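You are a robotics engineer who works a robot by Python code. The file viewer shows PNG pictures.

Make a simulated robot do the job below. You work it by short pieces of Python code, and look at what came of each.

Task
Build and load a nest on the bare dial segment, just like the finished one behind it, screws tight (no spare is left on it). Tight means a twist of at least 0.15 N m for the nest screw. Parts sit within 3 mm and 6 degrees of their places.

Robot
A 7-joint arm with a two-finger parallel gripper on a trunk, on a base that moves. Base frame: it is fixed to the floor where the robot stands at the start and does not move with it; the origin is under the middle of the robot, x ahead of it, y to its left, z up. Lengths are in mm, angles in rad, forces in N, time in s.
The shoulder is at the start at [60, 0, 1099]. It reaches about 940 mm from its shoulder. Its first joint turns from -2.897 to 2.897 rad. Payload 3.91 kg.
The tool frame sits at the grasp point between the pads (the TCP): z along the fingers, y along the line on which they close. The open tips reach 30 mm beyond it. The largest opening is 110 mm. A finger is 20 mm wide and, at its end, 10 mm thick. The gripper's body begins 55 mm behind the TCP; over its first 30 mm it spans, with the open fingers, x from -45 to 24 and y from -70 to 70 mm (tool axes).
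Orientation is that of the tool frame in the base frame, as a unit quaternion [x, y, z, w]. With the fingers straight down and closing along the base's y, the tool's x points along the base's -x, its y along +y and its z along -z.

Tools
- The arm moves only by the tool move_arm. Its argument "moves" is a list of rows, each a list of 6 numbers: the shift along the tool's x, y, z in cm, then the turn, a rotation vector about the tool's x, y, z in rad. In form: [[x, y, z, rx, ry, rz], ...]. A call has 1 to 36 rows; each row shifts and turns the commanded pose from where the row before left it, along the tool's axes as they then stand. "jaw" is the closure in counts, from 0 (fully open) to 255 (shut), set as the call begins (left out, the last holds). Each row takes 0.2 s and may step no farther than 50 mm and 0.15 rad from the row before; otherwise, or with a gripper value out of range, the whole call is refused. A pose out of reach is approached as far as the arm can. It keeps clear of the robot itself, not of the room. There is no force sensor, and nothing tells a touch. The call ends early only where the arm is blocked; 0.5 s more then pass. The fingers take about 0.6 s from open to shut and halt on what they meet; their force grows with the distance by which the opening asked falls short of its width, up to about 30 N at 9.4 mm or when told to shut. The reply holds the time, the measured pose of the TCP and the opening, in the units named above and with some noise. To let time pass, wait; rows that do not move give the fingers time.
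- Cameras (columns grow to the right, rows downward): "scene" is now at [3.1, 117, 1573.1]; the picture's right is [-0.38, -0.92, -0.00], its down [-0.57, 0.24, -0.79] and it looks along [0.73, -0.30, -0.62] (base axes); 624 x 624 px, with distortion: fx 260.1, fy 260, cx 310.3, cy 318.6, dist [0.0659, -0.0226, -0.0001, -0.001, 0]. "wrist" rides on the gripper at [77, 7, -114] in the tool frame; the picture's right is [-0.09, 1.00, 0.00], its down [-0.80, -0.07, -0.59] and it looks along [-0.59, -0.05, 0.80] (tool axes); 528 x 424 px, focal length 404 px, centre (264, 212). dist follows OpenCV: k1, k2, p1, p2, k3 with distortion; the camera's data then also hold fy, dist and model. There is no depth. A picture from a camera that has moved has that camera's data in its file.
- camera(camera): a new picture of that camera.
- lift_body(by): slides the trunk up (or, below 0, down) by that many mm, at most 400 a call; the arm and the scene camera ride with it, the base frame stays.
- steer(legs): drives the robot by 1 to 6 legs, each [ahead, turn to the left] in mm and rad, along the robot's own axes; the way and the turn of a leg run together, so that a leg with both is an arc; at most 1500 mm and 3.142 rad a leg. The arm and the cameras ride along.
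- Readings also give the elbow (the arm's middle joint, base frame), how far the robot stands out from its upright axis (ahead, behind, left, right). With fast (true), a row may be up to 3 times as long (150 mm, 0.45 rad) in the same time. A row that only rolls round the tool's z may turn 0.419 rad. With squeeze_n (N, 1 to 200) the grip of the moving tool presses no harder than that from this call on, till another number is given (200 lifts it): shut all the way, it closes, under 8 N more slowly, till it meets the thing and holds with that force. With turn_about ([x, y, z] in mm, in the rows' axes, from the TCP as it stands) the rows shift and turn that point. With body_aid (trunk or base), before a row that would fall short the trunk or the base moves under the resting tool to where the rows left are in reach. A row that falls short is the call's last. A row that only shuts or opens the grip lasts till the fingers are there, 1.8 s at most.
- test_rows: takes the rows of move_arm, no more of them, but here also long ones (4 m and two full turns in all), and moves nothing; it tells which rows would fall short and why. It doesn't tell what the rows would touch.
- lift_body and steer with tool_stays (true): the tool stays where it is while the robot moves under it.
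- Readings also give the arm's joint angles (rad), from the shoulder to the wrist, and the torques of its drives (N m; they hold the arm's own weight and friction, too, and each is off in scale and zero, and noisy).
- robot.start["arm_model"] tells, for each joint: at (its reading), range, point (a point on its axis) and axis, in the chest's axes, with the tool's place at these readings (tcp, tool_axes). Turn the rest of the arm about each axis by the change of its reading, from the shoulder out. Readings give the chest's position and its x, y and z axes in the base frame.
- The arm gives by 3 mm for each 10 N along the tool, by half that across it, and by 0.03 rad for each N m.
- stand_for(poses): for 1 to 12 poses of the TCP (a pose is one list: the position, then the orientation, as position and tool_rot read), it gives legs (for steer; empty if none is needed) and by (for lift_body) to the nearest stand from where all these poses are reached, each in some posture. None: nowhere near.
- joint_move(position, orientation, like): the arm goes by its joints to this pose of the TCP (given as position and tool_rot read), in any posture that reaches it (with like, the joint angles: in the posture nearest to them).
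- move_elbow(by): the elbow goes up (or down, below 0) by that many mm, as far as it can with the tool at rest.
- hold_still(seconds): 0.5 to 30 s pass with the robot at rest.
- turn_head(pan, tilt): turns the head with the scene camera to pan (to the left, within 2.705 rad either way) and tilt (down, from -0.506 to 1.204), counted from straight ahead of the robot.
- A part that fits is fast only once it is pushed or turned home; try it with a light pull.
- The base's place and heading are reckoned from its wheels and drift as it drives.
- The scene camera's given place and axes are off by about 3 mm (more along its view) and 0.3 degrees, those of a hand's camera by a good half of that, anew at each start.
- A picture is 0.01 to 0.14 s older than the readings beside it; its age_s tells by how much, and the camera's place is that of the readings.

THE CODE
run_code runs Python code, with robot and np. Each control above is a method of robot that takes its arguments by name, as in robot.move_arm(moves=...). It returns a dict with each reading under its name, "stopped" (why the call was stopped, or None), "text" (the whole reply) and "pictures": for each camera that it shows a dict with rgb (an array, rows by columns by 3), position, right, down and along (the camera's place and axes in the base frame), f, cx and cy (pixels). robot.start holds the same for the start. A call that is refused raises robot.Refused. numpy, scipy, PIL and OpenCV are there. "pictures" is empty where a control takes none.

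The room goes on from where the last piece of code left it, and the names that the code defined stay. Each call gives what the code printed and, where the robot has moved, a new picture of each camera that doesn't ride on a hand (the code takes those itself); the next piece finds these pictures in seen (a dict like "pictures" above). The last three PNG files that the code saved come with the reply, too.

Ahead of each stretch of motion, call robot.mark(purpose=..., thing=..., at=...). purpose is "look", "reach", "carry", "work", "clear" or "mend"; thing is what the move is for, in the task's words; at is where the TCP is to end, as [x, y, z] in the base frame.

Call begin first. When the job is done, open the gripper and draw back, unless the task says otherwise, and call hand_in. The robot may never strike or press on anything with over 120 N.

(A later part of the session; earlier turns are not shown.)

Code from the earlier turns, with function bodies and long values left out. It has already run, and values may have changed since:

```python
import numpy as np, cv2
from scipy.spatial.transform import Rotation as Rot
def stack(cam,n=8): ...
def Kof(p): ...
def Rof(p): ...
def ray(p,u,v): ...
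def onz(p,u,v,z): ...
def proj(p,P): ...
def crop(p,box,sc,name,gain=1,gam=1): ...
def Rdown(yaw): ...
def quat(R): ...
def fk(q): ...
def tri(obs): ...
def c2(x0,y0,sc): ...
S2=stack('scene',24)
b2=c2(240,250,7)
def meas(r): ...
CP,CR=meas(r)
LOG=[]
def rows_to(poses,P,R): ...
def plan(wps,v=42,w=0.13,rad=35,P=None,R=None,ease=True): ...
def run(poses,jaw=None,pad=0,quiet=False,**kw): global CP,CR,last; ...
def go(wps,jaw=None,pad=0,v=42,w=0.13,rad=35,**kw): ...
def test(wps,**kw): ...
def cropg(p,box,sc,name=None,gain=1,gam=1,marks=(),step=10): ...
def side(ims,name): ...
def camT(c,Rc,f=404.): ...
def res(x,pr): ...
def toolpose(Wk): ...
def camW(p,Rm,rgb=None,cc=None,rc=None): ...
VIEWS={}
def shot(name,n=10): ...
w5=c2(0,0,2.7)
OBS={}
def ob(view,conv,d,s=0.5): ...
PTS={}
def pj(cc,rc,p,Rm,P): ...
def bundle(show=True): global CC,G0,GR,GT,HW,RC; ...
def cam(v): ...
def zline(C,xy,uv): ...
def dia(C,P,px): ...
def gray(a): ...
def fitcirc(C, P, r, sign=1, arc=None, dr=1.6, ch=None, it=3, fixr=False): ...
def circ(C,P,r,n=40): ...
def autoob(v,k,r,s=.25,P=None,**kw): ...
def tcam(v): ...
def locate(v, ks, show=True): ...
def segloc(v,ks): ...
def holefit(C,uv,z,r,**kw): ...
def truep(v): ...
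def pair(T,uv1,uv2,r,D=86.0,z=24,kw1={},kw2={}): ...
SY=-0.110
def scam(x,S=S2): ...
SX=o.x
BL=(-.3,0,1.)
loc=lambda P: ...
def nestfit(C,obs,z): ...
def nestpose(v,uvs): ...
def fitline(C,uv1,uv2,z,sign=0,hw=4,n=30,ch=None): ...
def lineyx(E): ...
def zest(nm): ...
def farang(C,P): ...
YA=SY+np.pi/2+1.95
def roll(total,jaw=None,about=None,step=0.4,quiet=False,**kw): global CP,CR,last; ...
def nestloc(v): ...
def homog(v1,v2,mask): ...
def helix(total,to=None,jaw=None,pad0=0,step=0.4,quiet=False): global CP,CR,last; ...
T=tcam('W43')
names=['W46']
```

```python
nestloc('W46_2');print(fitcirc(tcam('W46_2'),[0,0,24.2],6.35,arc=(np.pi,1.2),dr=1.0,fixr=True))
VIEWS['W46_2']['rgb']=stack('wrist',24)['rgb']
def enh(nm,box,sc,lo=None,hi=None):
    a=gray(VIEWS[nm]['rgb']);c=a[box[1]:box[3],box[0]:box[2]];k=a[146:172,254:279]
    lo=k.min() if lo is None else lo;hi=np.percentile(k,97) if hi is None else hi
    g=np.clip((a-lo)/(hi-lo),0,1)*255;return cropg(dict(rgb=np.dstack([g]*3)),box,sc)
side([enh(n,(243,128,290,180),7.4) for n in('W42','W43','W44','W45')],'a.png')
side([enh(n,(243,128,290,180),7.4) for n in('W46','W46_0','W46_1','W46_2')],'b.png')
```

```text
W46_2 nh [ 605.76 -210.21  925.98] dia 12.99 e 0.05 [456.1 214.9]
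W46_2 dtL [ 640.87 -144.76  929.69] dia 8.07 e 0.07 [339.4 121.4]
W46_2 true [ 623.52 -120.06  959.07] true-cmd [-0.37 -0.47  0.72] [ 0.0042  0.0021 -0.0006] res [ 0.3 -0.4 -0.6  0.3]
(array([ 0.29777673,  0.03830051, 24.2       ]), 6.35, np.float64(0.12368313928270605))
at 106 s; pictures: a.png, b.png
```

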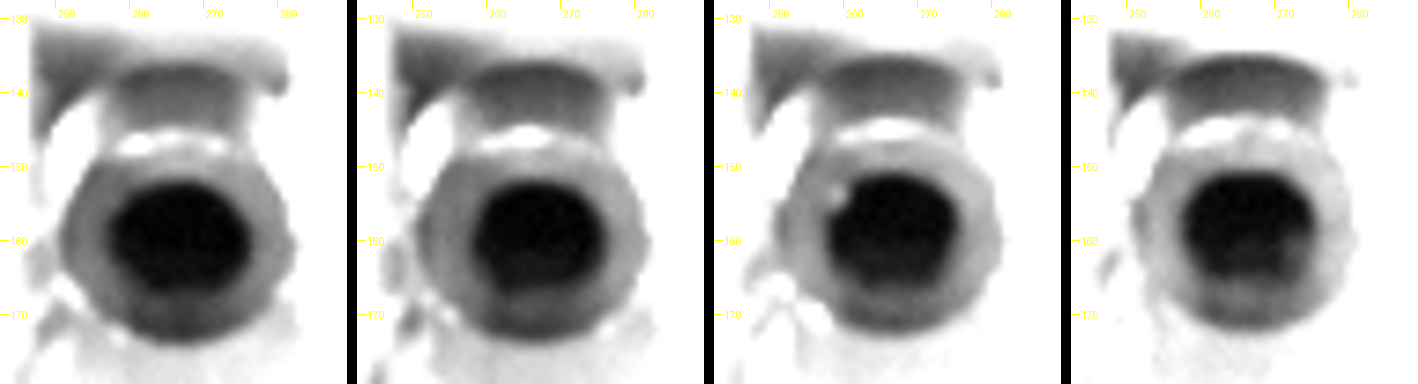

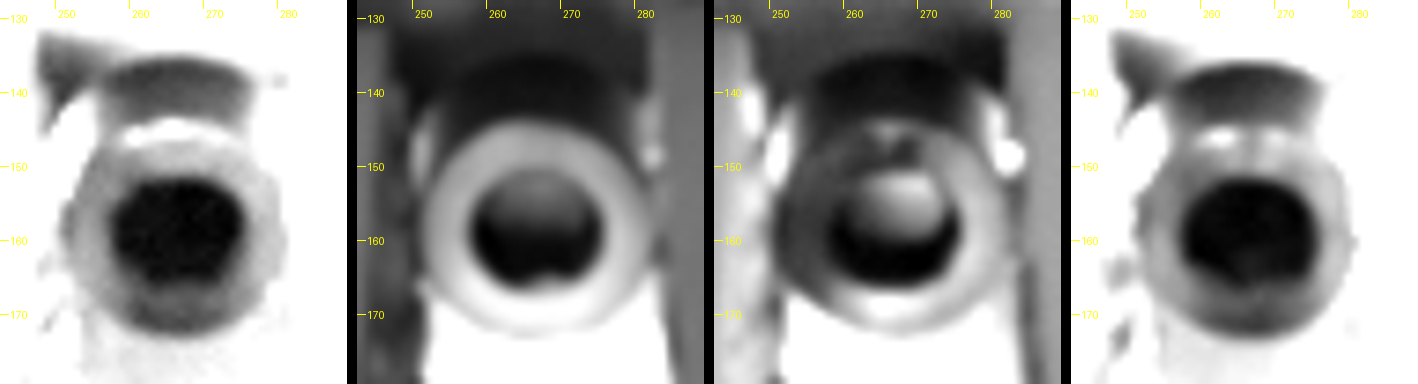

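```python
CY=YA-2*np.pi
print(np.abs(Rdown(CY)-CR).max())
def goy(wps,jaw=None,v=42,w=0.28,rad=20,pad=0,**kw):
    # waypoints (position, unwrapped yaw), fingers straight down
    global CY
    ps=np.array([np.r_[CP,CY]]+[np.r_[np.array(a,float),y] for a,y in wps])
    L=[max(np.linalg.norm(ps[i+1,:3]-ps[i,:3])/v,abs(ps[i+1,3]-ps[i,3])/w,1e-3) for i in range(len(wps))]
    Tt=np.r_[0,np.cumsum(L)];lin=lambda t:np.array([np.interp(t,Tt,ps[:,k]) for k in range(4)])
    def pos(t):
        for i in range(1,len(wps)):
            h=min(rad/v,L[i-1]*.45,L[i]*.45)
            if abs(t-Tt[i])<h:
                s=(t-Tt[i]+h)/(2*h);return (1-s)**2*lin(Tt[i]-h)+2*s*(1-s)*ps[i]+s*s*lin(Tt[i]+h)
        return lin(t)
    n=max(int(np.ceil(Tt[-1]+(1 if Tt[-1]>1 else 0)-1e-9)),1);st=np.ones(n)
    if n>=3:st[0]=st[-1]=.5
    q=[pos(t) for t in np.minimum(np.cumsum(st)/st.sum()*Tt[-1],Tt[-1])]
    if np.abs(np.diff([CY]+[x[3] for x in q])).max()>0.148:kw['fast']=True
    r=run([(x[:3],Rdown(x[3])) for x in q],jaw,pad,**kw);CY=ps[-1,3];return r
YQ=SY+np.pi/2
robot.mark(purpose='clear',thing='first screw',at=[623,-120,985])
run([(CP+[0,0,1],CR)],jaw=192,quiet=True)
robot.mark(purpose='reach',thing='second screw',at=[544.4,-502.4,940.6])
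goy([((CP[0],CP[1],990),CY+.1),((544.6,-501.2,985),YQ),((544.6,-501.2,958),YQ)],v=36)
W47=shot('W47');C=cam('W47');T=tcam('W47');zz=truep('W47')[2]-916.5
h=fitcirc(T,[0,0,zz],6.35,arc=(np.pi,1.7),dr=1.8);print(h)
cropg(W47,(150,0,400,220),5,'b.png',gam=.6,marks=[circ(T,h[0],h[1])])
```

```text
0.00306922750841937
t 110.3 cmd [ 544.6 -501.2  958. ] err [-1.1 -2.3  0.5] rot [-0.007  0.002 -0.   ] w 27.5 q [0.387, 0.332, -0.244, 2.288, 0.147, 0.534, -2.334]  
(array([-1.07585612,  0.35670157, 43.3159073 ]), np.float64(6.386316975005046), np.float64(0.0018347863103544129))
at 110 s; pictures: scene, b.png
```

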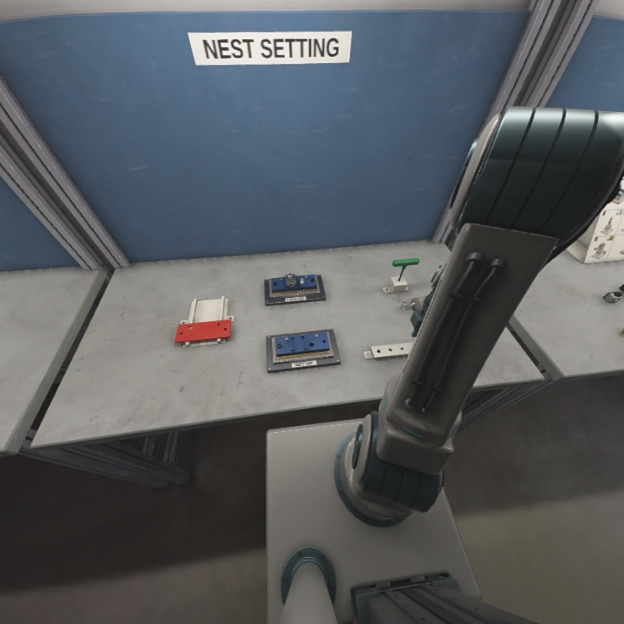

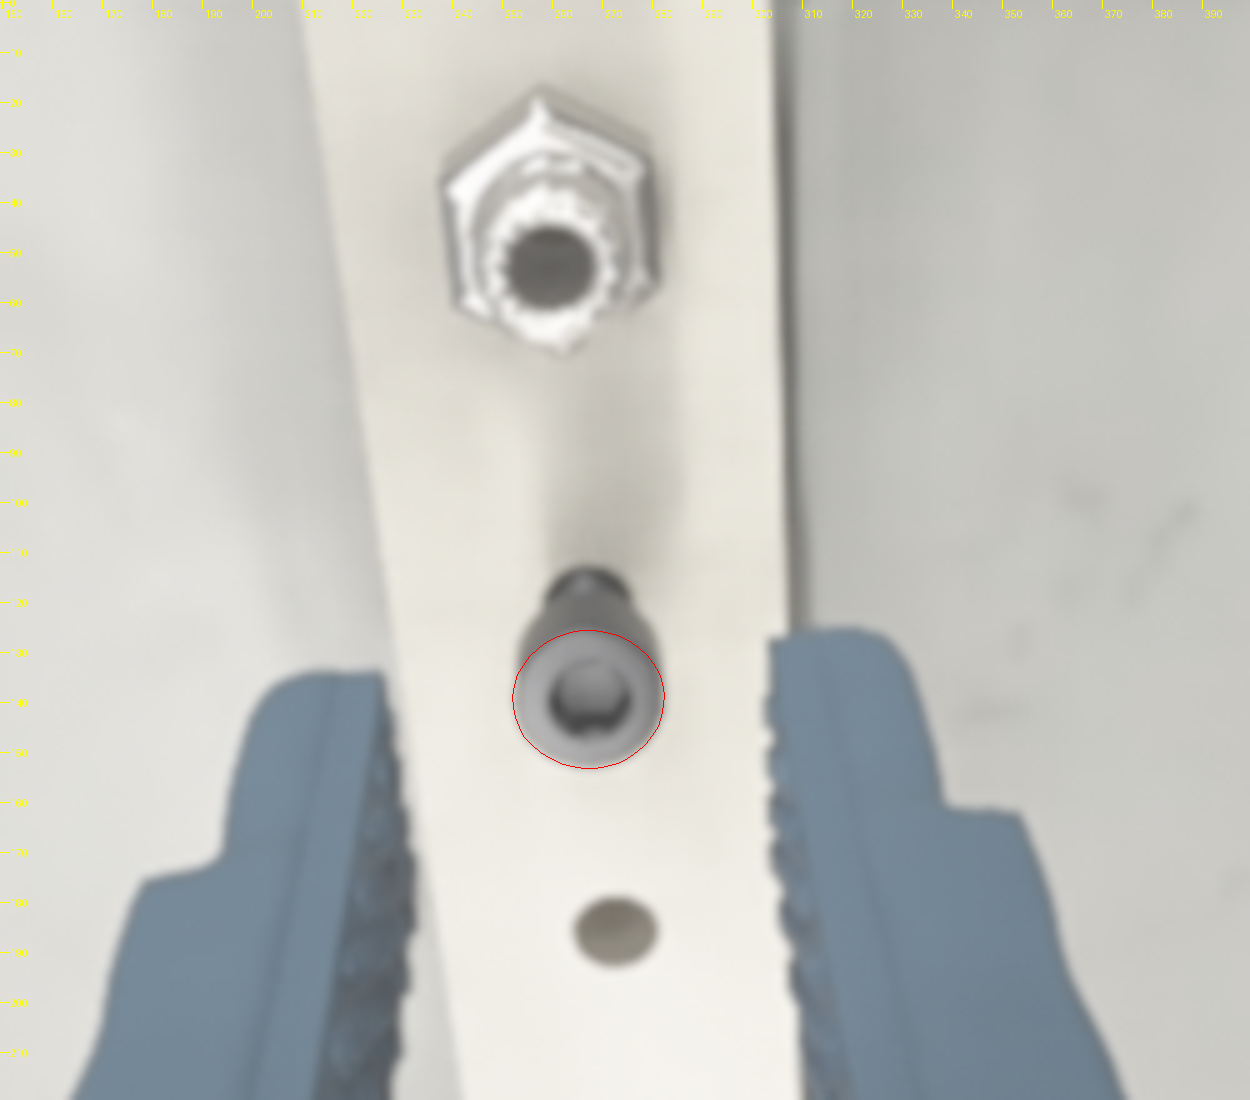

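```python
V=VIEWS['W47'];print(V['pp'],V['pr'],V['pf'])
autoob('W47','sc2',6.35,arc=(np.pi/2,1.7),dr=1.8)
PTS['rh3']=fitcirc(cam('W35'),[548.3,-467.2,896.0],4.25,arc=(-np.pi/2,1.7))[0];print(PTS['rh3'])
V['p']=(V['pp']+V['pr']+2*(V['pf']+[-.3,1.3,1.0]))/4;V['R']=V['Rp']
e=V['R'].T@(onz(cam('W47'),*OBS[('W47','sc2')][0],916.5)-V['p']);print(e)
robot.mark(purpose='reach',thing='second screw',at=[544.4,-502.4,940.6])
go([(CP+CR@[e[0],e[1],e[2]-24.3],CR)],v=14)
W48=shot('W48',6);T=tcam('W48')
h=fitcirc(T,[0,0,24.2],6.35,arc=(np.pi,1.7),dr=1.4);print(h)
run([(CP+CR@[np.clip(h[0][0],-.6,.6)*.6,h[0][1],0],CR)],jaw=255,pad=1)
robot.mark(purpose='carry',thing='second screw',at=[608.8,-247,988])
go([(CP+[0,0,24],CR)],v=20)
W49=shot('W49')
YB=SY+np.pi/2+1.62
off=np.array([-0.8,-1.0,-1.0]);tg=np.array([608.8,-247,988])
goy([((CP[0]+6,CP[1]+30,1000),YQ+.25),(tg-off+[0,0,12],YB),(tg-off,YB)],rad=14,w=.25,v=36)
W50=shot('W50');C=cam('W50');T=tcam('W50')
cropg(W50,(0,0,528,280),2.7,'a.png',step=20,marks=[circ(C,PTS[k],3.6) for k in('dtL','dtR')]+[circ(C,PTS['nsR'],4.45),circ(C,PTS['nh'],6.55),circ(C,[623,-120,933],6.35)])
side([cropg(W49,(240,95,295,185),10,gam=.6,marks=[circ(T,[0,0,24.2],6.35),circ(T,[0,0,55],3.5)]),cropg(W50,(240,95,295,185),10,gam=.6,marks=[circ(C,PTS['nsR'],4.45)])],'b.png')
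```

```text
[ 542.00101529 -502.46673758  961.1318146 ] [ 543.5 -503.5  958.5] [ 544.70799258 -504.19189478  958.50508004]
W47 sc2 [ 542.45 -501.99  916.53] dia 12.79 e 0.01 [267.2 139.6]
[ 547.41756728 -466.83730256  896.        ]
[-0.98255005  0.36531877 43.15896756]
t 111.3 cmd [ 544.3 -500.2  939.1] err [-0.7 -2.1  1.5] rot [-0.006  0.    -0.003] w 27.5 q [0.405, 0.377, -0.223, 2.3, 0.168, 0.476, -2.347]  
(array([-0.19173966, -0.27178748, 24.2       ]), np.float64(6.381214534083864), np.float64(0.0009846160450522696))
t 112.0 cmd [ 544.6 -500.1  939.1] err [-1.1 -2.   1.5] rot [-0.005  0.003 -0.003] w 12.2 q [0.405, 0.377, -0.223, 2.3, 0.168, 0.476, -2.347]  
t 113.0 cmd [ 544.6 -500.1  963.1] err [ 0.5 -2.1  2. ] rot [-0.005  0.003 -0.003] w 12.2 q [0.387, 0.318, -0.243, 2.288, 0.134, 0.546, -2.318]  
t 115.5 cmd [ 609.6 -246.   989. ] err [ 1.4 -1.9  0.1] rot [0.    0.    0.003] w 12.2 q [0.056, 0.204, 0.229, 2.353, -0.082, 0.59, -2.972]
at 115 s; pictures: scene, a.png, b.png
```

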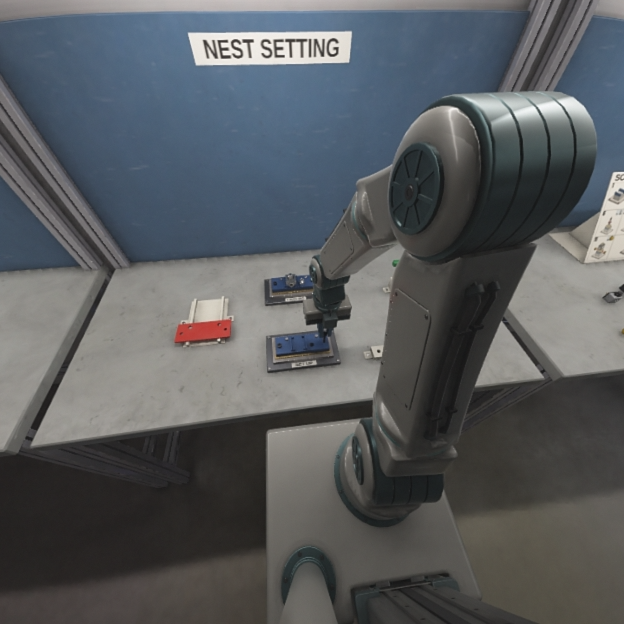

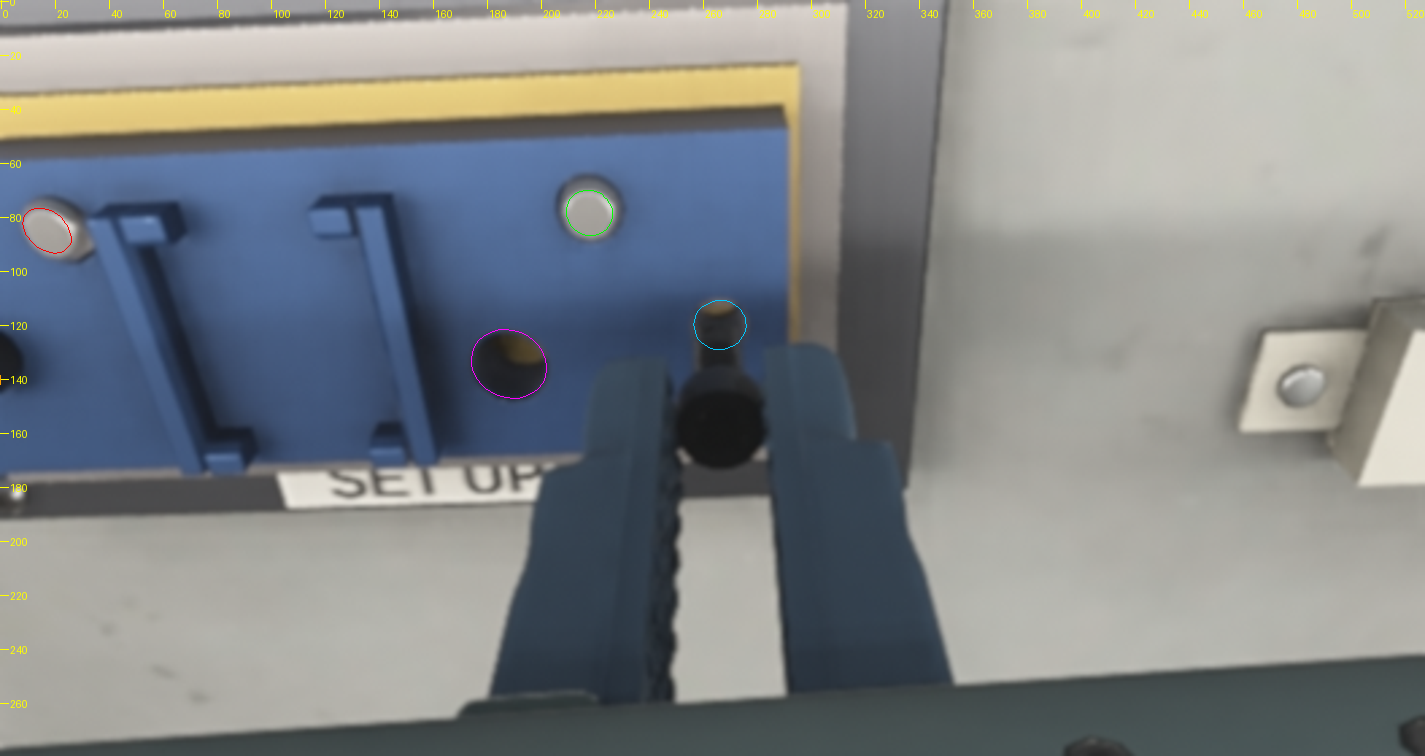

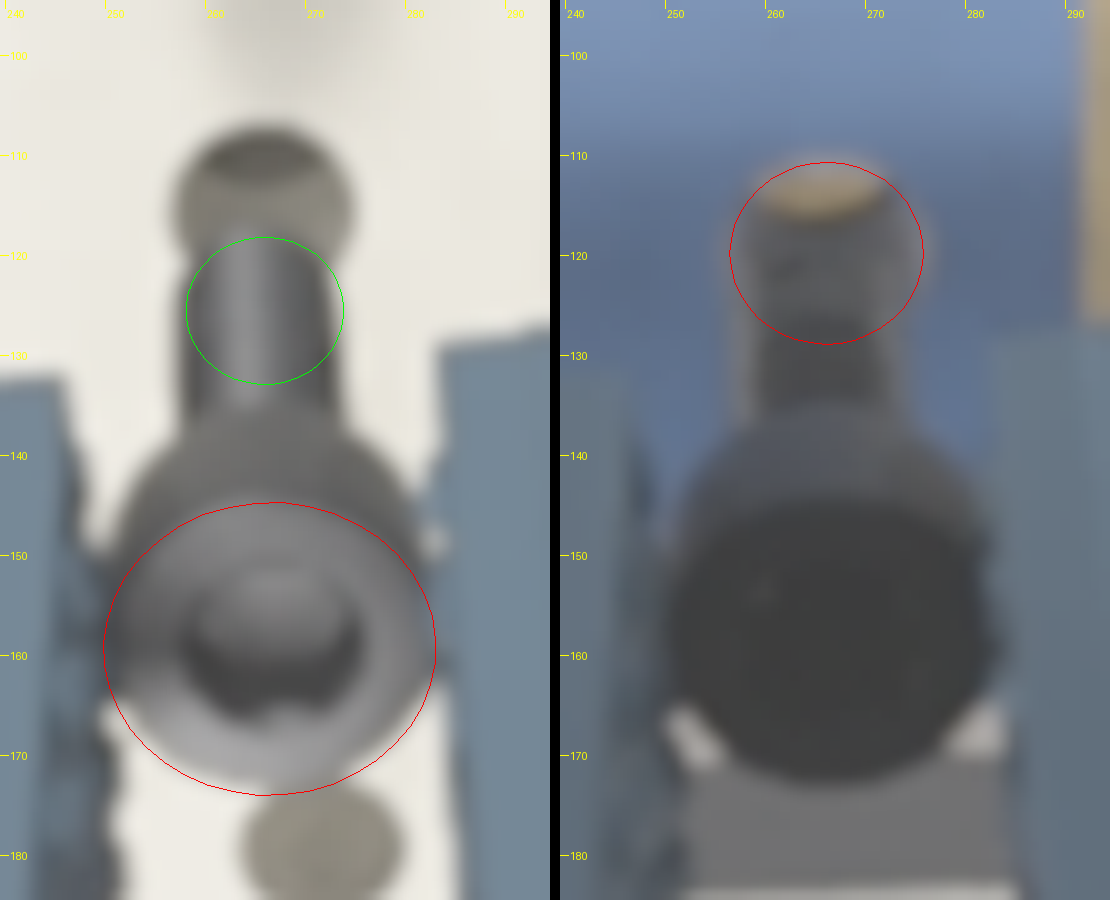

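```python
def nestloc2(v,ks):
    for k in ks:
        if k=='nh':autoob(v,'nh',6.55,ch=BL)
        elif k[:2]=='dt':autoob(v,k,3.7,sign=-1,dr=.9,s=.4)
        else: autoob(v,k,4.45,ch=BL)
    locate(v,ks)
nestloc2('W50',['nh','dtR','dtL'])
V=VIEWS['W50'];hN=V['R'].T@(PTS['nsR']-V['p']);hT=V['R'].T@(PTS['sR']-V['p']);print(hN,hT)
hd=fitcirc(tcam('W50'),[0.3,0,24.2],6.35,arc=(np.pi,1.2),dr=1.0,fixr=True);print(hd)
sh=(hN+hT)[:2]/2-[0.3,-0.35];print(sh)
robot.mark(purpose='carry',thing='second screw into the nest',at=[609,-247,962.7])
P0=CP+CR@[sh[0],sh[1],0];z0=V['p'][2]
run([(P0+[0,0,-z],CR) for z in(0.5,3.5,7,11)])
W51=shot('W51',4);nestloc2('W51',['nh','dtR']);e=truep('W51')[2]-CP[2]-(z0-P0[2]);print('held up by',e,last['joint torques'],LOG[-2][2]['joint torques'])
if e<1.5:
    dz=z0-962.7+1.8
    run([(P0+[0,0,-z],CR) for z in(16,21,dz-2.5,dz)])
    W52=shot('W52');nestloc2('W52',['nh','dtR']);print(last['joint torques'])
nm=list(VIEWS)[-1];C=cam(nm);T=tcam(nm)
cropg(C,(235,95,300,185),11,'b.png',gam=.6,marks=[circ(C,PTS['nsR'],4.45),circ(T,hd[0],6.35)])
```

```text
W50 nh [ 606.3  -209.58  925.98] dia 12.99 e 0.05 [188.4 135.3]
W50 dtR [ 631.57 -229.59  929.71] dia 7.86 e 0.08 [217.8  78.9]
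W50 dtL [ 641.06 -144.28  929.69] dia 7.8 e 0.08 [17.9 85.9]
W50 true [ 609.84 -247.21  988.88] true-cmd [ 0.24 -1.21 -0.12] [0.0044 0.0024 0.0016] res [-0.1 -0.6  0.6  0.9 -0.5 -0.1]
[-1.0674973   0.09187917 62.90677571] [-0.6346191   0.26245393 83.09763709]
(array([ 0.37797056,  0.0510217 , 24.2       ]), 6.35, np.float64(0.057544827373157366))
[-1.1510582   0.52716655]
t 116.6 cmd [ 608.4 -246.5  978. ] err [ 0.5 -1.6  0. ] rot [0.    0.    0.003] w 12.2 q [0.052, 0.229, 0.225, 2.368, -0.094, 0.553, -2.96]  
W51 nh [ 606.41 -210.95  925.98] dia 12.96 e 0.04 [182.  142.3]
W51 dtR [ 631.53 -230.87  929.71] dia 7.82 e 0.06 [212.4  83.3]
W51 true [ 607.51 -247.7   977.6 ] true-cmd [-0.91 -1.24 -0.4 ] [0.0016 0.0004 0.0006] res [-0.7 -0.3  0.5  0.4]
held up by -0.284066998061121 [-0.02, -10.97, 1.07, -4.85, 0.06, -0.01, 0.08] [0.63, -11.27, 1.23, -4.66, 0.18, -0.07, 0.05]
t 117.7 cmd [ 608.4 -246.5  961. ] err [-0.2 -0.9  1.5] rot [ 0.004 -0.     0.001] w 12.0 q [0.093, 0.271, 0.272, 2.379, -0.143, 0.508, -2.913]  
W52 nh [ 606.09 -209.97  925.98] dia 13.09 e 0.05 [178.  158.7]
W52 dtR [ 631.43 -230.06  929.71] dia 7.91 e 0.07 [210.5  96.7]
W52 true [ 607.58 -246.96  962.53] true-cmd [-0.84 -0.51  1.51] [0.0039 0.0016 0.001 ] res [-0.4 -0.8  0.4  1. ]
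[1.38, -11.22, -0.34, -3.88, -0.37, 0.02, 0.02]
at 118 s; pictures: scene, b.png
```

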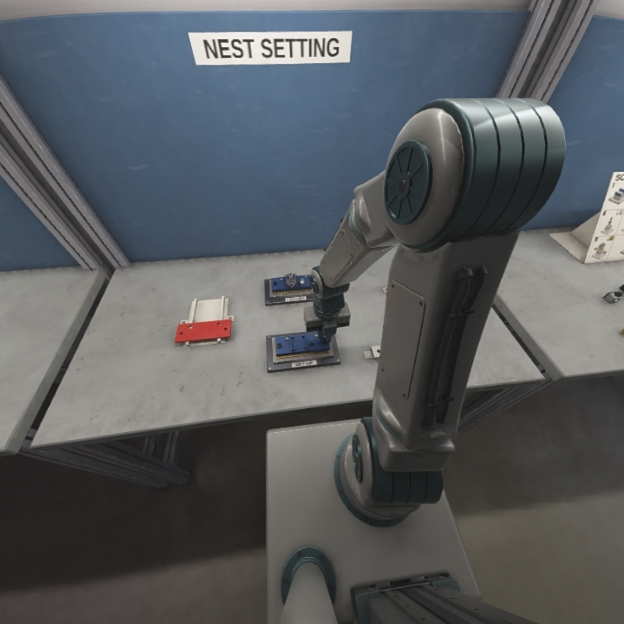

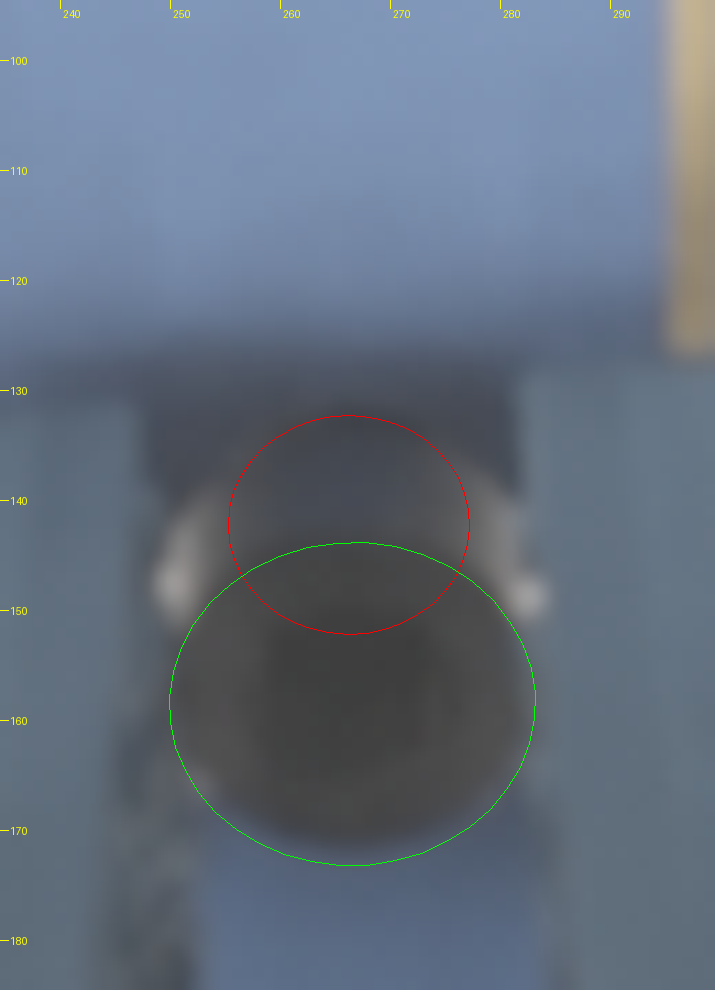

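```python
def helix(total,to=None,jaw=None,pad0=0,step=0.4,quiet=False,ecc=(0,0,0)):
    global CY
    n=int(np.ceil(abs(total)/step-1e-9));st=np.ones(n)
    if n>=3 : n+=1;st=np.ones(n);st[0]=st[-1]=.5
    s=np.cumsum(st)/st.sum();ecc=np.array(ecc,float);A=CP+CR@ecc;to=A.copy() if to is None else np.array(to,float)
    Rs=[CR@Rot.from_rotvec([0,0,total*x]).as_matrix() for x in s]
    poses=[(CP.copy(),CR)]*pad0+[(A+(to-A)*x-Rm@ecc,Rm) for x,Rm in zip(s,Rs)]
    run(poses,jaw=jaw,fast=True,quiet=quiet);CY-=total
    if not quiet:print('   tq',last['joint torques'])
def headD(nm,k='dtR'):
    h=fitcirc(tcam(nm),[0.4,0,24.2],6.35,arc=(np.pi,1.2),dr=1.2,fixr=True)[0]
    return h.round(2),round(OBS[(nm,k)][0][1]-proj(tcam(nm),h)[0][1],2),round(OBS[(nm,'nh')][0][1]-proj(tcam(nm),h)[0][1],2)
print(headD('W52'))
robot.mark(purpose='work',thing='second screw',at=[609,-247,961])
helix(2*np.pi,to=[609.5,-246.5,959.9],ecc=(0.9,0,0))
W53=shot('W53',6);nestloc2('W53',['nh','dtR']);print(headD('W53'))
cropg(W53,(235,95,300,185),9,'b.png',gam=.6,marks=[circ(cam('W53'),PTS['nsR'],4.45),circ(T,hd[0],6.35)])
```

```text
(array([ 0.95,  0.15, 24.2 ]), np.float64(-60.85), np.float64(1.13))
t 121.5 cmd [ 608.6 -246.4  959.9] err [-0.2 -0.2  1.8] rot [ 0.004 -0.     0.007] w 11.6 q [-1.159, 0.567, -1.182, 2.381, 0.857, 0.724, 2.396]  
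   tq [0.8, -9.14, -4.18, -2.48, -0.42, -0.44, -0.03]
W53 nh [ 605.74 -209.33  925.98] dia 13.13 e 0.02 [177.4 159.4]
W53 dtR [ 631.04 -229.52  929.71] dia 7.93 e 0.05 [210.6  97.4]
W53 true [ 607.43 -246.95  961.32] true-cmd [-1.17 -0.5   1.42] [0.0053 0.0004 0.0054] res [-0.  -0.7  0.   0.6]
(array([ 0.96,  0.04, 24.2 ]), np.float64(-60.11), np.float64(1.87))
at 121 s; pictures: scene, b.png
```

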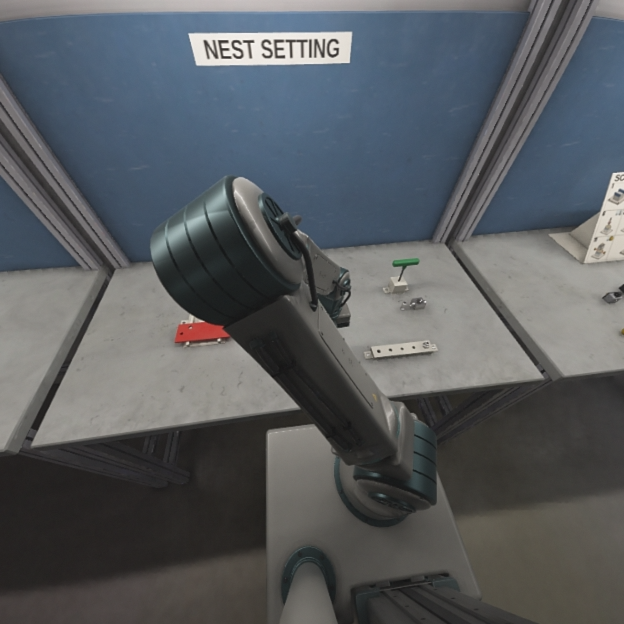

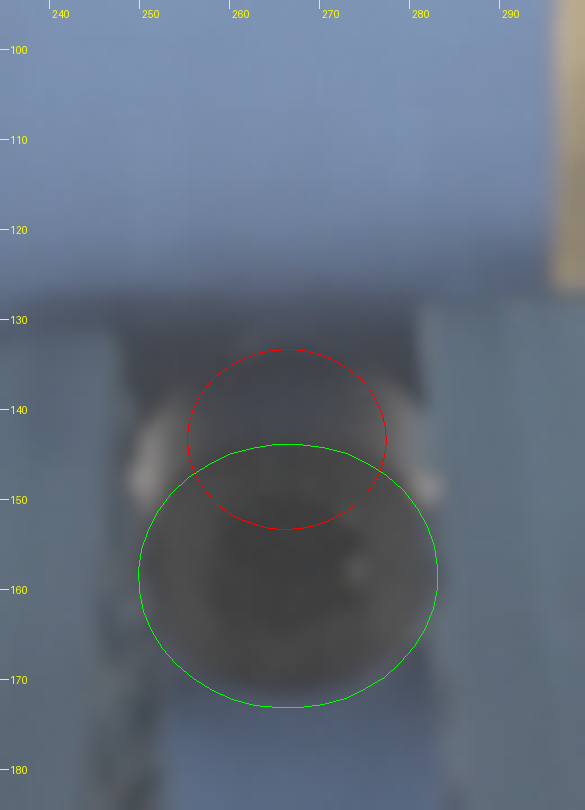

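```python
def cycle(tag,zc,xy=(609.6,-246.0),drop=1.6):
    helix(-2*np.pi,to=[xy[0],xy[1],zc],jaw=213,pad0=1,quiet=True)
    shot(tag+'o',4);nestloc2(tag+'o',['nh','dtR']);h=fitcirc(tcam(tag+'o'),[0,0,24.2],6.35,arc=(np.pi,1.3),dr=2.2,fixr=True)[0];print('open: head',h.round(2),last['joint angles'])
    d=np.array([np.clip(h[0],-1.5,1.5)*.6,np.clip(h[1],-2,2),0])
    run([(CP+CR@d,CR)],jaw=255,pad=0,quiet=True)
    shot(tag+'a',6);nestloc2(tag+'a',['nh','dtR']);print('   D before',headD(tag+'a'),last['width'])
    helix(2*np.pi,to=[xy[0],xy[1]-.5,zc-drop])
    shot(tag+'b',6);nestloc2(tag+'b',['nh','dtR']);print('   D after',headD(tag+'b'))
robot.mark(purpose='work',thing='second screw',at=[609,-247,958.7])
cycle('X1',961.8)
cycle('X2',960.5)
side([cropg(VIEWS[n],(240,125,295,180),6.4,gam=.5,marks=[circ(T,[0,0,24.2],6.35)]) for n in('X1a','X1b','X2a','X2b')],'b.png')
```

```text
X1o nh [ 605.86 -210.38  925.98] dia 13.07 e 0.04 [177.7 164. ]
X1o dtR [ 631.2  -230.38  929.71] dia 7.94 e 0.06 [210.4 102.7]
X1o true [ 609.46 -247.14  961.51] true-cmd [-0.14 -1.14 -0.29] [-0.0029  0.0005  0.0054] res [-0.7 -0.8  0.6  0.9]
open: head [-0.81 -0.12 24.2 ] [0.106, 0.276, 0.291, 2.375, -0.171, 0.508, -2.887]
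X1a nh [ 605.55 -210.67  925.98] dia 13.07 e 0.04 [178.4 163.7]
X1a dtR [ 630.83 -230.68  929.71] dia 7.96 e 0.05 [210.6 102.2]
X1a true [ 609.19 -246.88  961.75] true-cmd [ 0.07 -1.02 -0.05] [-0.0038  0.0003 -0.0022] res [-0.7 -0.7  0.5  0.6]
   D before (array([-0.42,  0.06, 24.2 ]), np.float64(-58.47), np.float64(2.96)) 11.9
t 130.1 cmd [ 609.6 -246.5  960.2] err [-0.2 -1.   0.9] rot [-0.002  0.002 -0.003] w 11.9 q [-1.157, 0.574, -1.18, 2.374, 0.855, 0.726, 2.412]  
   tq [0.13, -10.63, -4.17, -3.87, -0.13, -0.33, 0.04]
X1b nh [ 604.93 -210.47  925.98] dia 13.06 e 0.04 [178.1 164.7]
X1b dtR [ 630.19 -230.45  929.71] dia 7.89 e 0.06 [210.4 103.1]
X1b true [ 608.97 -246.77  960.26] true-cmd [-0.63 -0.27  0.06] [-0.0013  0.0029 -0.003 ] res [-0.8 -0.6  0.6  0.3]
   D after (array([-0.23,  0.04, 24.2 ]), np.float64(-57.18), np.float64(4.38))
X2o nh [ 606.79 -209.64  925.98] dia 13.01 e 0.05 [175.8 165.1]
X2o dtR [ 631.97 -229.67  929.71] dia 7.96 e 0.08 [208.7 103.9]
X2o true [ 609.33 -247.54  960.07] true-cmd [-0.27 -1.54 -0.43] [-0.0044  0.0056  0.0057] res [-0.3 -0.4  0.4  0.6]
open: head [-0.76 -0.58 24.2 ] [0.124, 0.283, 0.312, 2.372, -0.188, 0.51, -2.871]
X2a nh [ 606.89 -211.05  925.98] dia 12.98 e 0.04 [177.5 164.7]
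X2a dtR [ 632.04 -230.97  929.71] dia 7.87 e 0.05 [210.6 103.2]
X2a true [ 609.06 -246.77  959.81] true-cmd [-0.12 -1.38 -0.69] [-0.0033  0.0045  0.0054] res [-0.7 -0.4  0.5  0.7]
   D before (array([-0.48,  0.14, 24.2 ]), np.float64(-57.64), np.float64(3.89)) 11.4
t 138.8 cmd [ 609.6 -246.5  958.9] err [ 0.5 -1.   1.2] rot [-0.002 -0.002 -0.003] w 11.4 q [-1.147, 0.564, -1.164, 2.375, 0.846, 0.714, 2.419]  
   tq [0.82, -10.12, -4.67, -3.91, -0.3, -0.55, 0.07]
X2b nh [ 606.3  -210.12  925.98] dia 13.04 e 0.04 [177.6 166.2]
X2b dtR [ 631.59 -230.19  929.71] dia 7.97 e 0.07 [210.2 104.4]
X2b true [ 609.08 -246.93  959.03] true-cmd [-0.52 -0.43  0.13] [ 0.0029  0.0025 -0.0026] res [-0.4 -0.7  0.3  0.9]
   D after (array([-0.27,  0.04, 24.2 ]), np.float64(-55.97), np.float64(5.88))
at 139 s; pictures: scene, b.png
```

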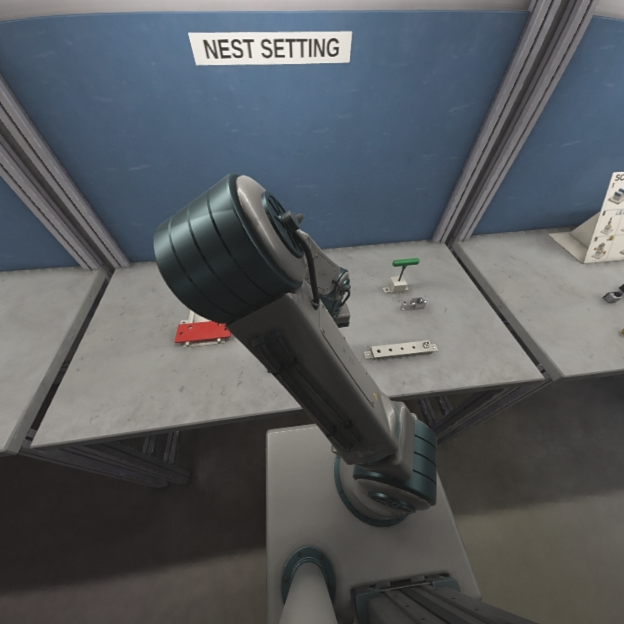

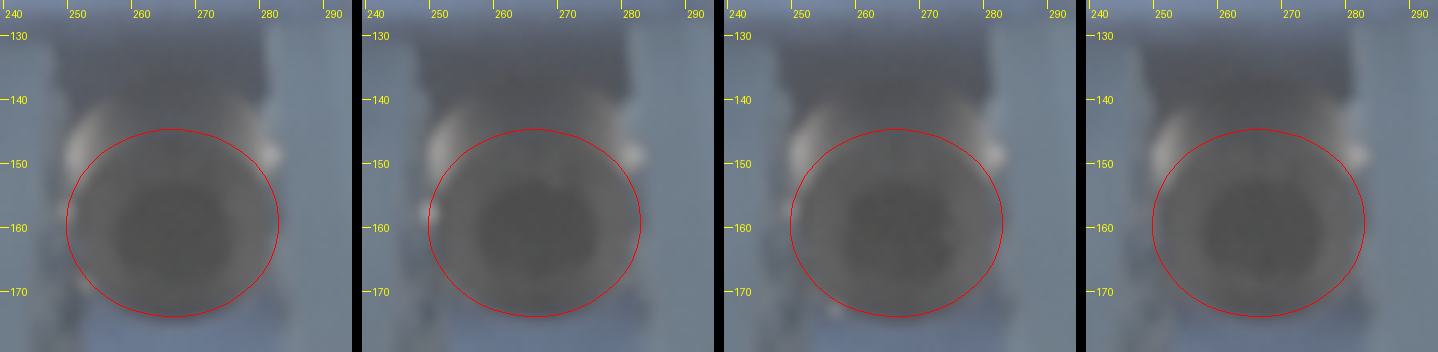

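```python
robot.mark(purpose='work',thing='second screw',at=[609,-247,957.8])
cycle('X3',959.6,xy=(609.3,-245.7),drop=1.5)
side([cropg(VIEWS[n],(240,125,295,180),9,gam=.5,marks=[circ(T,[0,0,24.2],6.35)]) for n in('X3a','X3b')],'b.png')
SC=scam(SX,S2)
# key, from the corrected scene camera
hole=onz(SC,*b2(1110,212),918);print('holder',[onz(SC,*b2(1110,212),z).round(1) for z in(910,920,930)])
print('holder base',[onz(SC,*b2(*q),881.5).round(1) for q in[(1068,303),(1157,293)]],'top',[[onz(SC,*b2(*q),z).round(1) for q in[(1079,250),(1170,240)]] for z in(915,925)])
for z in(915,925):
    hxy=onz(SC,*b2(1110,212),z)[:2];P=zline(SC,hxy,b2(1157,85));print(z,P.round(1),[onz(SC,*b2(*q),P[2]).round(1) for q in[(1066,95),(1250,76)]])
print('small',onz(SC,*b2(1138,412),881.5).round(1),'body',onz(SC,*b2(1245,400),885).round(1))
```

```text
X3o nh [ 606.04 -210.01  925.98] dia 13.06 e 0.05 [176.  165.7]
X3o dtR [ 631.31 -230.04  929.71] dia 7.9 e 0.06 [209.1 103.4]
X3o true [ 608.46 -246.94  958.6 ] true-cmd [-0.84 -1.24 -1.  ] [-0.0069 -0.0007  0.0036] res [-0.5 -0.6  0.5  0.7]
open: head [-0.25 -0.21 24.2 ] [0.115, 0.284, 0.305, 2.379, -0.195, 0.496, -2.861]
X3a nh [ 605.75 -210.75  925.98] dia 13.04 e 0.03 [176.5 165.2]
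X3a dtR [ 631.04 -230.68  929.71] dia 7.93 e 0.06 [209.7 103.1]
X3a true [ 608.57 -246.72  958.48] true-cmd [-0.6  -1.24 -1.12] [-0.0058  0.0078  0.0067] res [-0.9 -0.7  0.8  0.8]
   D before (array([ 0.08, -0.04, 24.2 ]), np.float64(-56.51), np.float64(5.57)) 11.6
t 147.5 cmd [ 609.3 -246.2  958.1] err [ 0.  -1.1 -1.3] rot [-0.002  0.004  0.003] w 11.5 q [-1.15, 0.572, -1.166, 2.377, 0.859, 0.716, 2.403]  
   tq [0.32, -10.94, -3.49, -3.35, 0.28, -0.01, 0.06]
X3b nh [ 606.64 -211.19  925.98] dia 12.97 e 0.05 [176.6 165.8]
X3b dtR [ 631.67 -231.24  929.71] dia 7.88 e 0.07 [210.1 103.9]
X3b true [ 608.39 -246.79  957.8 ] true-cmd [-0.91 -0.59 -0.3 ] [0.0013 0.0021 0.0025] res [-0.3 -0.1 -0.1  0.3]
   D after (array([ 0.37, -0.1 , 24.2 ]), np.float64(-55.04), np.float64(6.93))
holder [array([ 804.2, -576. ,  910. ]), array([ 795.1, -568.8,  920. ]), array([ 786.1, -561.6,  930. ])]
holder base [array([ 774.3, -547.4,  881.5]), array([ 769.9, -593.7,  881.5])] top [[array([ 778.6, -546.1,  915. ]), array([ 774.2, -592.1,  915. ])], [array([ 769.9, -539.3,  925. ]), array([ 765.6, -584.6,  925. ])]]
915 [ 799.8 -572.3  995.2] [array([ 803.6, -528.7,  995.2]), array([ 795. , -616.5,  995.2])]
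925 [ 790.7 -565.  1004. ] [array([ 794.5, -522.2, 1004. ]), array([ 786. , -608.6, 1004. ])]
small [ 699.5 -549.2  881.5] body [ 691.8 -599.5  885. ]
at 147 s; pictures: scene, b.png
```

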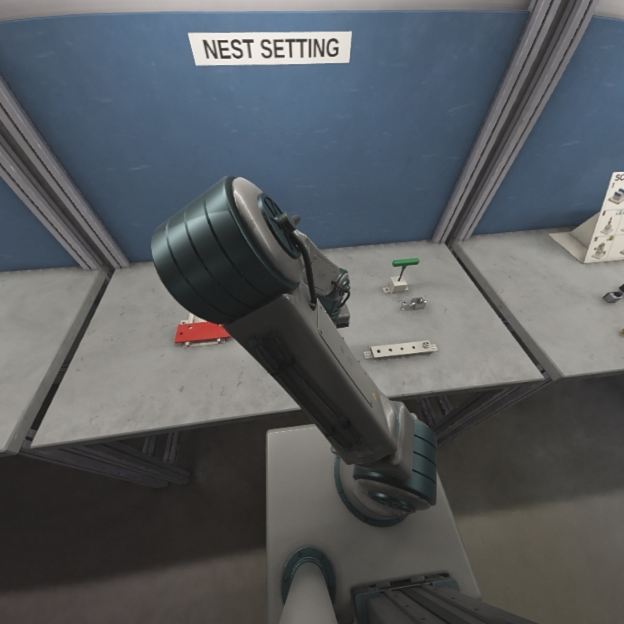

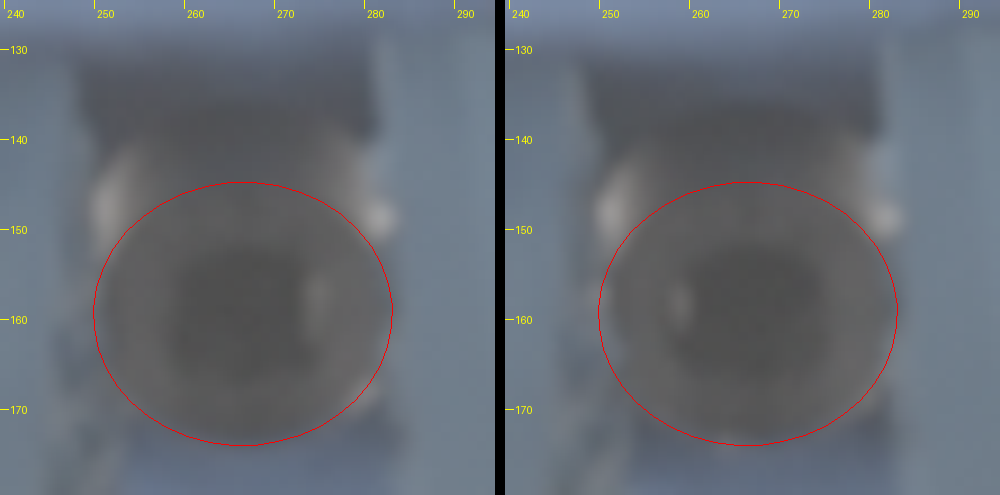

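```python
YD=SY
test([((609,-246,1000),Rdown(CY+.3)),((700,-400,1070),Rdown(CY+1.8)),((790,-566,1070),Rdown(YD)),((794,-568,1015),Rdown(YD))])
robot.mark(purpose='clear',thing='second screw',at=[609,-247,985])
run([(CP+[0,0,1],CR),(CP+[0,0,8],CR)],jaw=192,quiet=True)
robot.mark(purpose='reach',thing='hex key',at=[794,-568,1018])
goy([((CP[0]+3,CP[1]-5,1005),CY+.25),((700,-400,1072),CY+1.9),((786,-564,1072),YD)],jaw=0,v=40,w=.25,rad=35)
W54=shot('W54');C=cam('W54')
cropg(W54,(0,0,528,280),2.7,'a.png',step=20)
```

```text
every row is in reach
t 151.6 cmd [ 786. -564. 1072.] err [-0.2 -0.3  0.2] rot [ 0.002  0.004 -0.002] w 109.7 q [0.126, 0.702, -0.48, 1.309, 0.321, 1.211, -0.639]
at 152 s; pictures: scene, a.png
```

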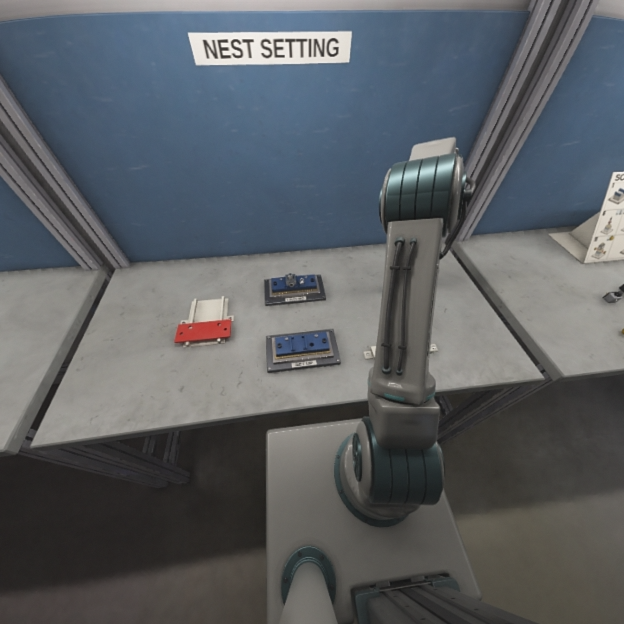

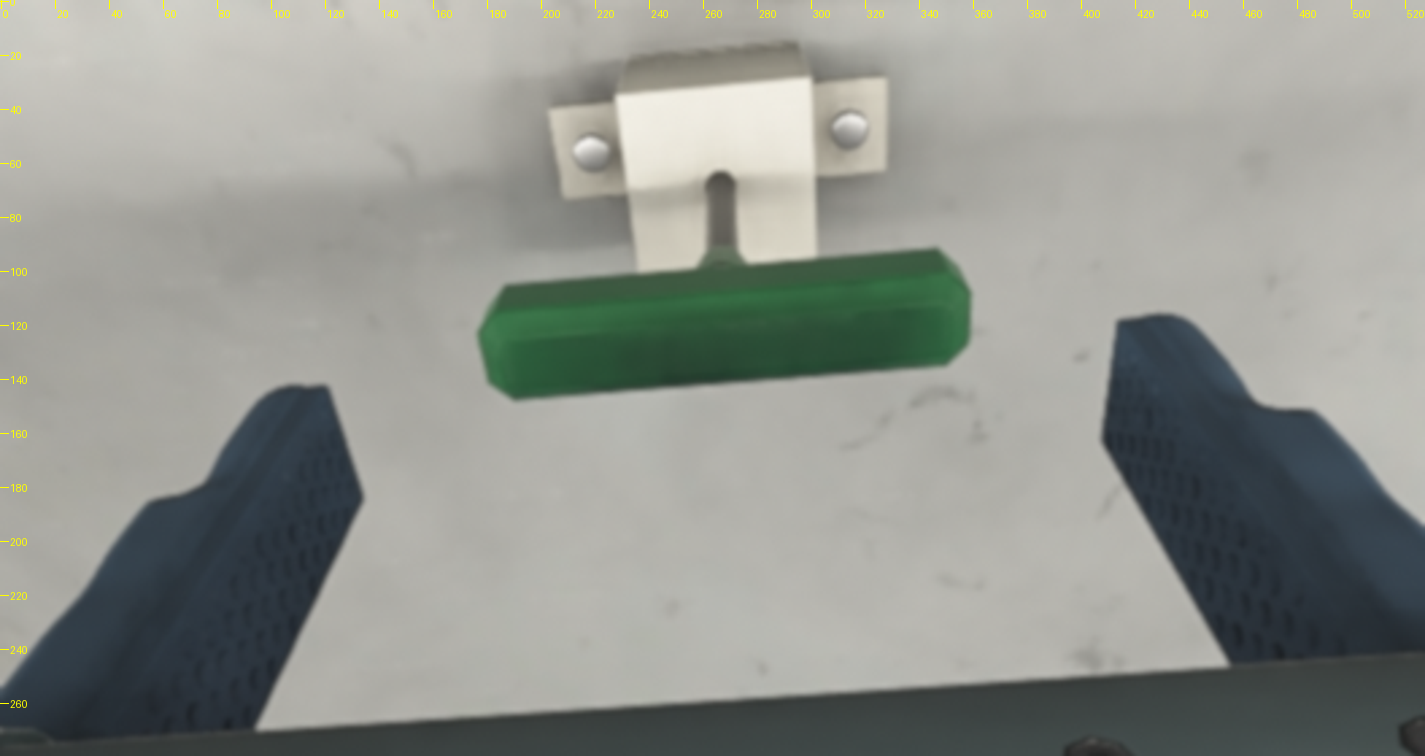

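```python
C=cam('W54')
print('hole',tri([(C,266.4,68.7),(SC,*b2(1110,212))]))
print('top corners',tri([(C,*w5(616,95)),(SC,*b2(1170,240))]),tri([(C,*w5(812,77)),(SC,*b2(1079,250))]))
print('tab bolt',tri([(C,*w5(849,129)),(SC,*b2(1022,275))]))
print('base corners',[onz(C,*w5(*q),881.5).round(1) for q in[(628,58),(797,42)]])
for z in(918,922):
    kh=onz(C,266.4,68.7,z);P=zline(C,kh[:2],(268.5,120));print(kh.round(1),P.round(1),[onz(C,*w5(*q),P[2]).round(1) for q in[(479,345),(971,305)]])
E=fitline(tcam('W54'),w5(530,398),w5(930,365),70);print(np.polyfit(E[:,1],E[:,0],1))
cropg(W54,(165,50,375,160),6.6,'a.png',gam=.6)
```

```text
hole (array([ 789.19522569, -564.88369625,  925.89883513]), [[0.81, 0.66], [0.17, 0.1]])
top corners (array([ 764.53300623, -584.02674267,  926.00059888]), [[0.34, 0.22], [0.07, 0.03]]) (array([ 770.26748094, -540.45652258,  923.82920841]), [[0.87, 0.76], [0.18, 0.1]])
tab bolt (array([ 793.57219841, -531.06337464,  885.61745262]), [[1.15, 1.08], [0.26, 0.18]])
base corners [array([ 765.4, -584.7,  881.5]), array([ 770.2, -541.8,  881.5])]
[ 791.  -565.7  918. ] [ 791.2 -565.   999.2] [array([ 786. , -610. ,  999.2]), array([ 795.9, -521.6,  999.2])]
[ 789.9 -565.5  922. ] [ 790.  -564.8 1002. ] [array([ 784.9, -609.1, 1002. ]), array([ 794.7, -522. , 1002. ])]
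[-2.41915563e-03 -1.52838883e+01]
at 152 s; pictures: a.png
```

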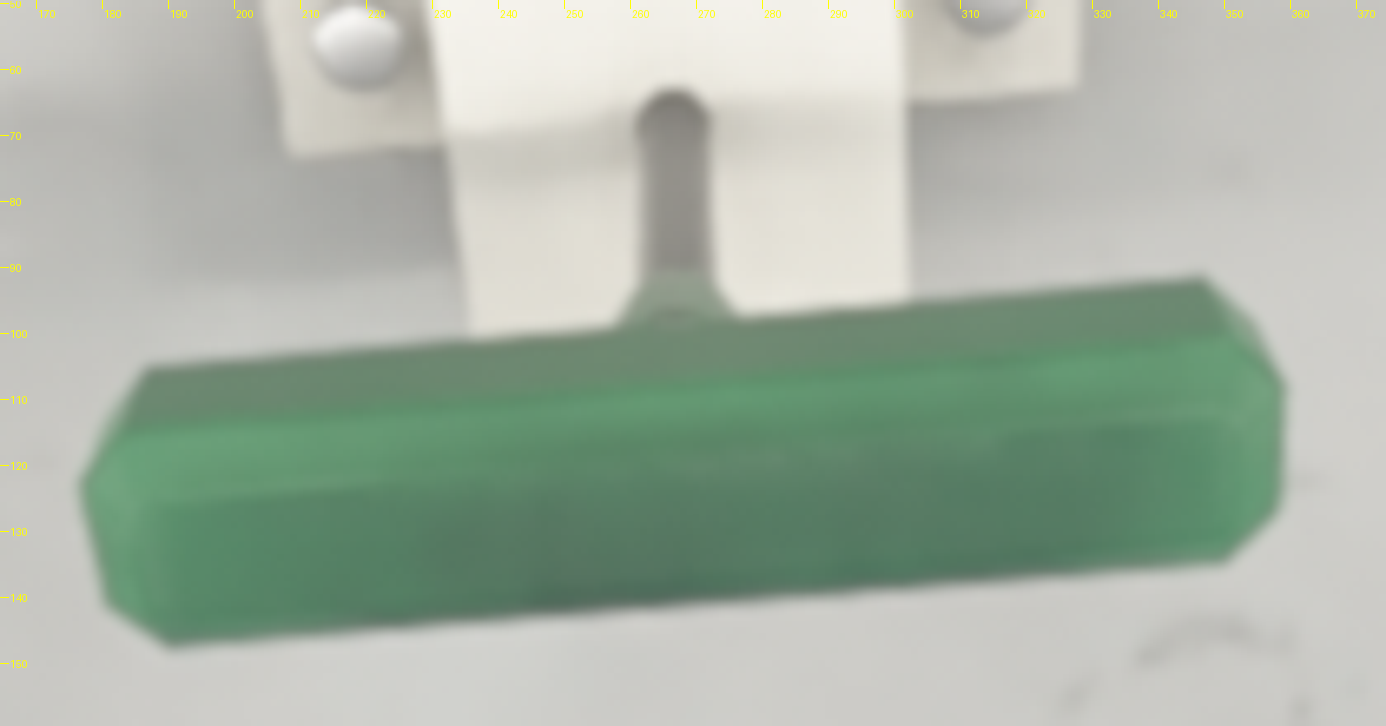

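```python
off=truep('W54')-CP;print(off)
robot.mark(purpose='reach',thing='hex key',at=[789.4,-564.8,1016])
tg=np.array([789.4,-564.8,1016])-off*[1,1,0]
goy([(tg+[0,0,30],YD),(tg,YD)],v=28,rad=12)
W55=shot('W55');C=cam('W55')
cropg(W55,(0,0,528,280),2.7,'a.png',step=20,gam=.7)
```

```text
[ 0.04062765 -1.12356704  0.07725736]
t 152.8 cmd [ 789.4 -563.7 1016. ] err [ 1.3 -0.5 -1. ] rot [-0.002  0.004 -0.   ] w 109.7 q [0.122, 0.768, -0.473, 1.363, 0.361, 1.096, -0.661]
at 153 s; pictures: scene, a.png
```

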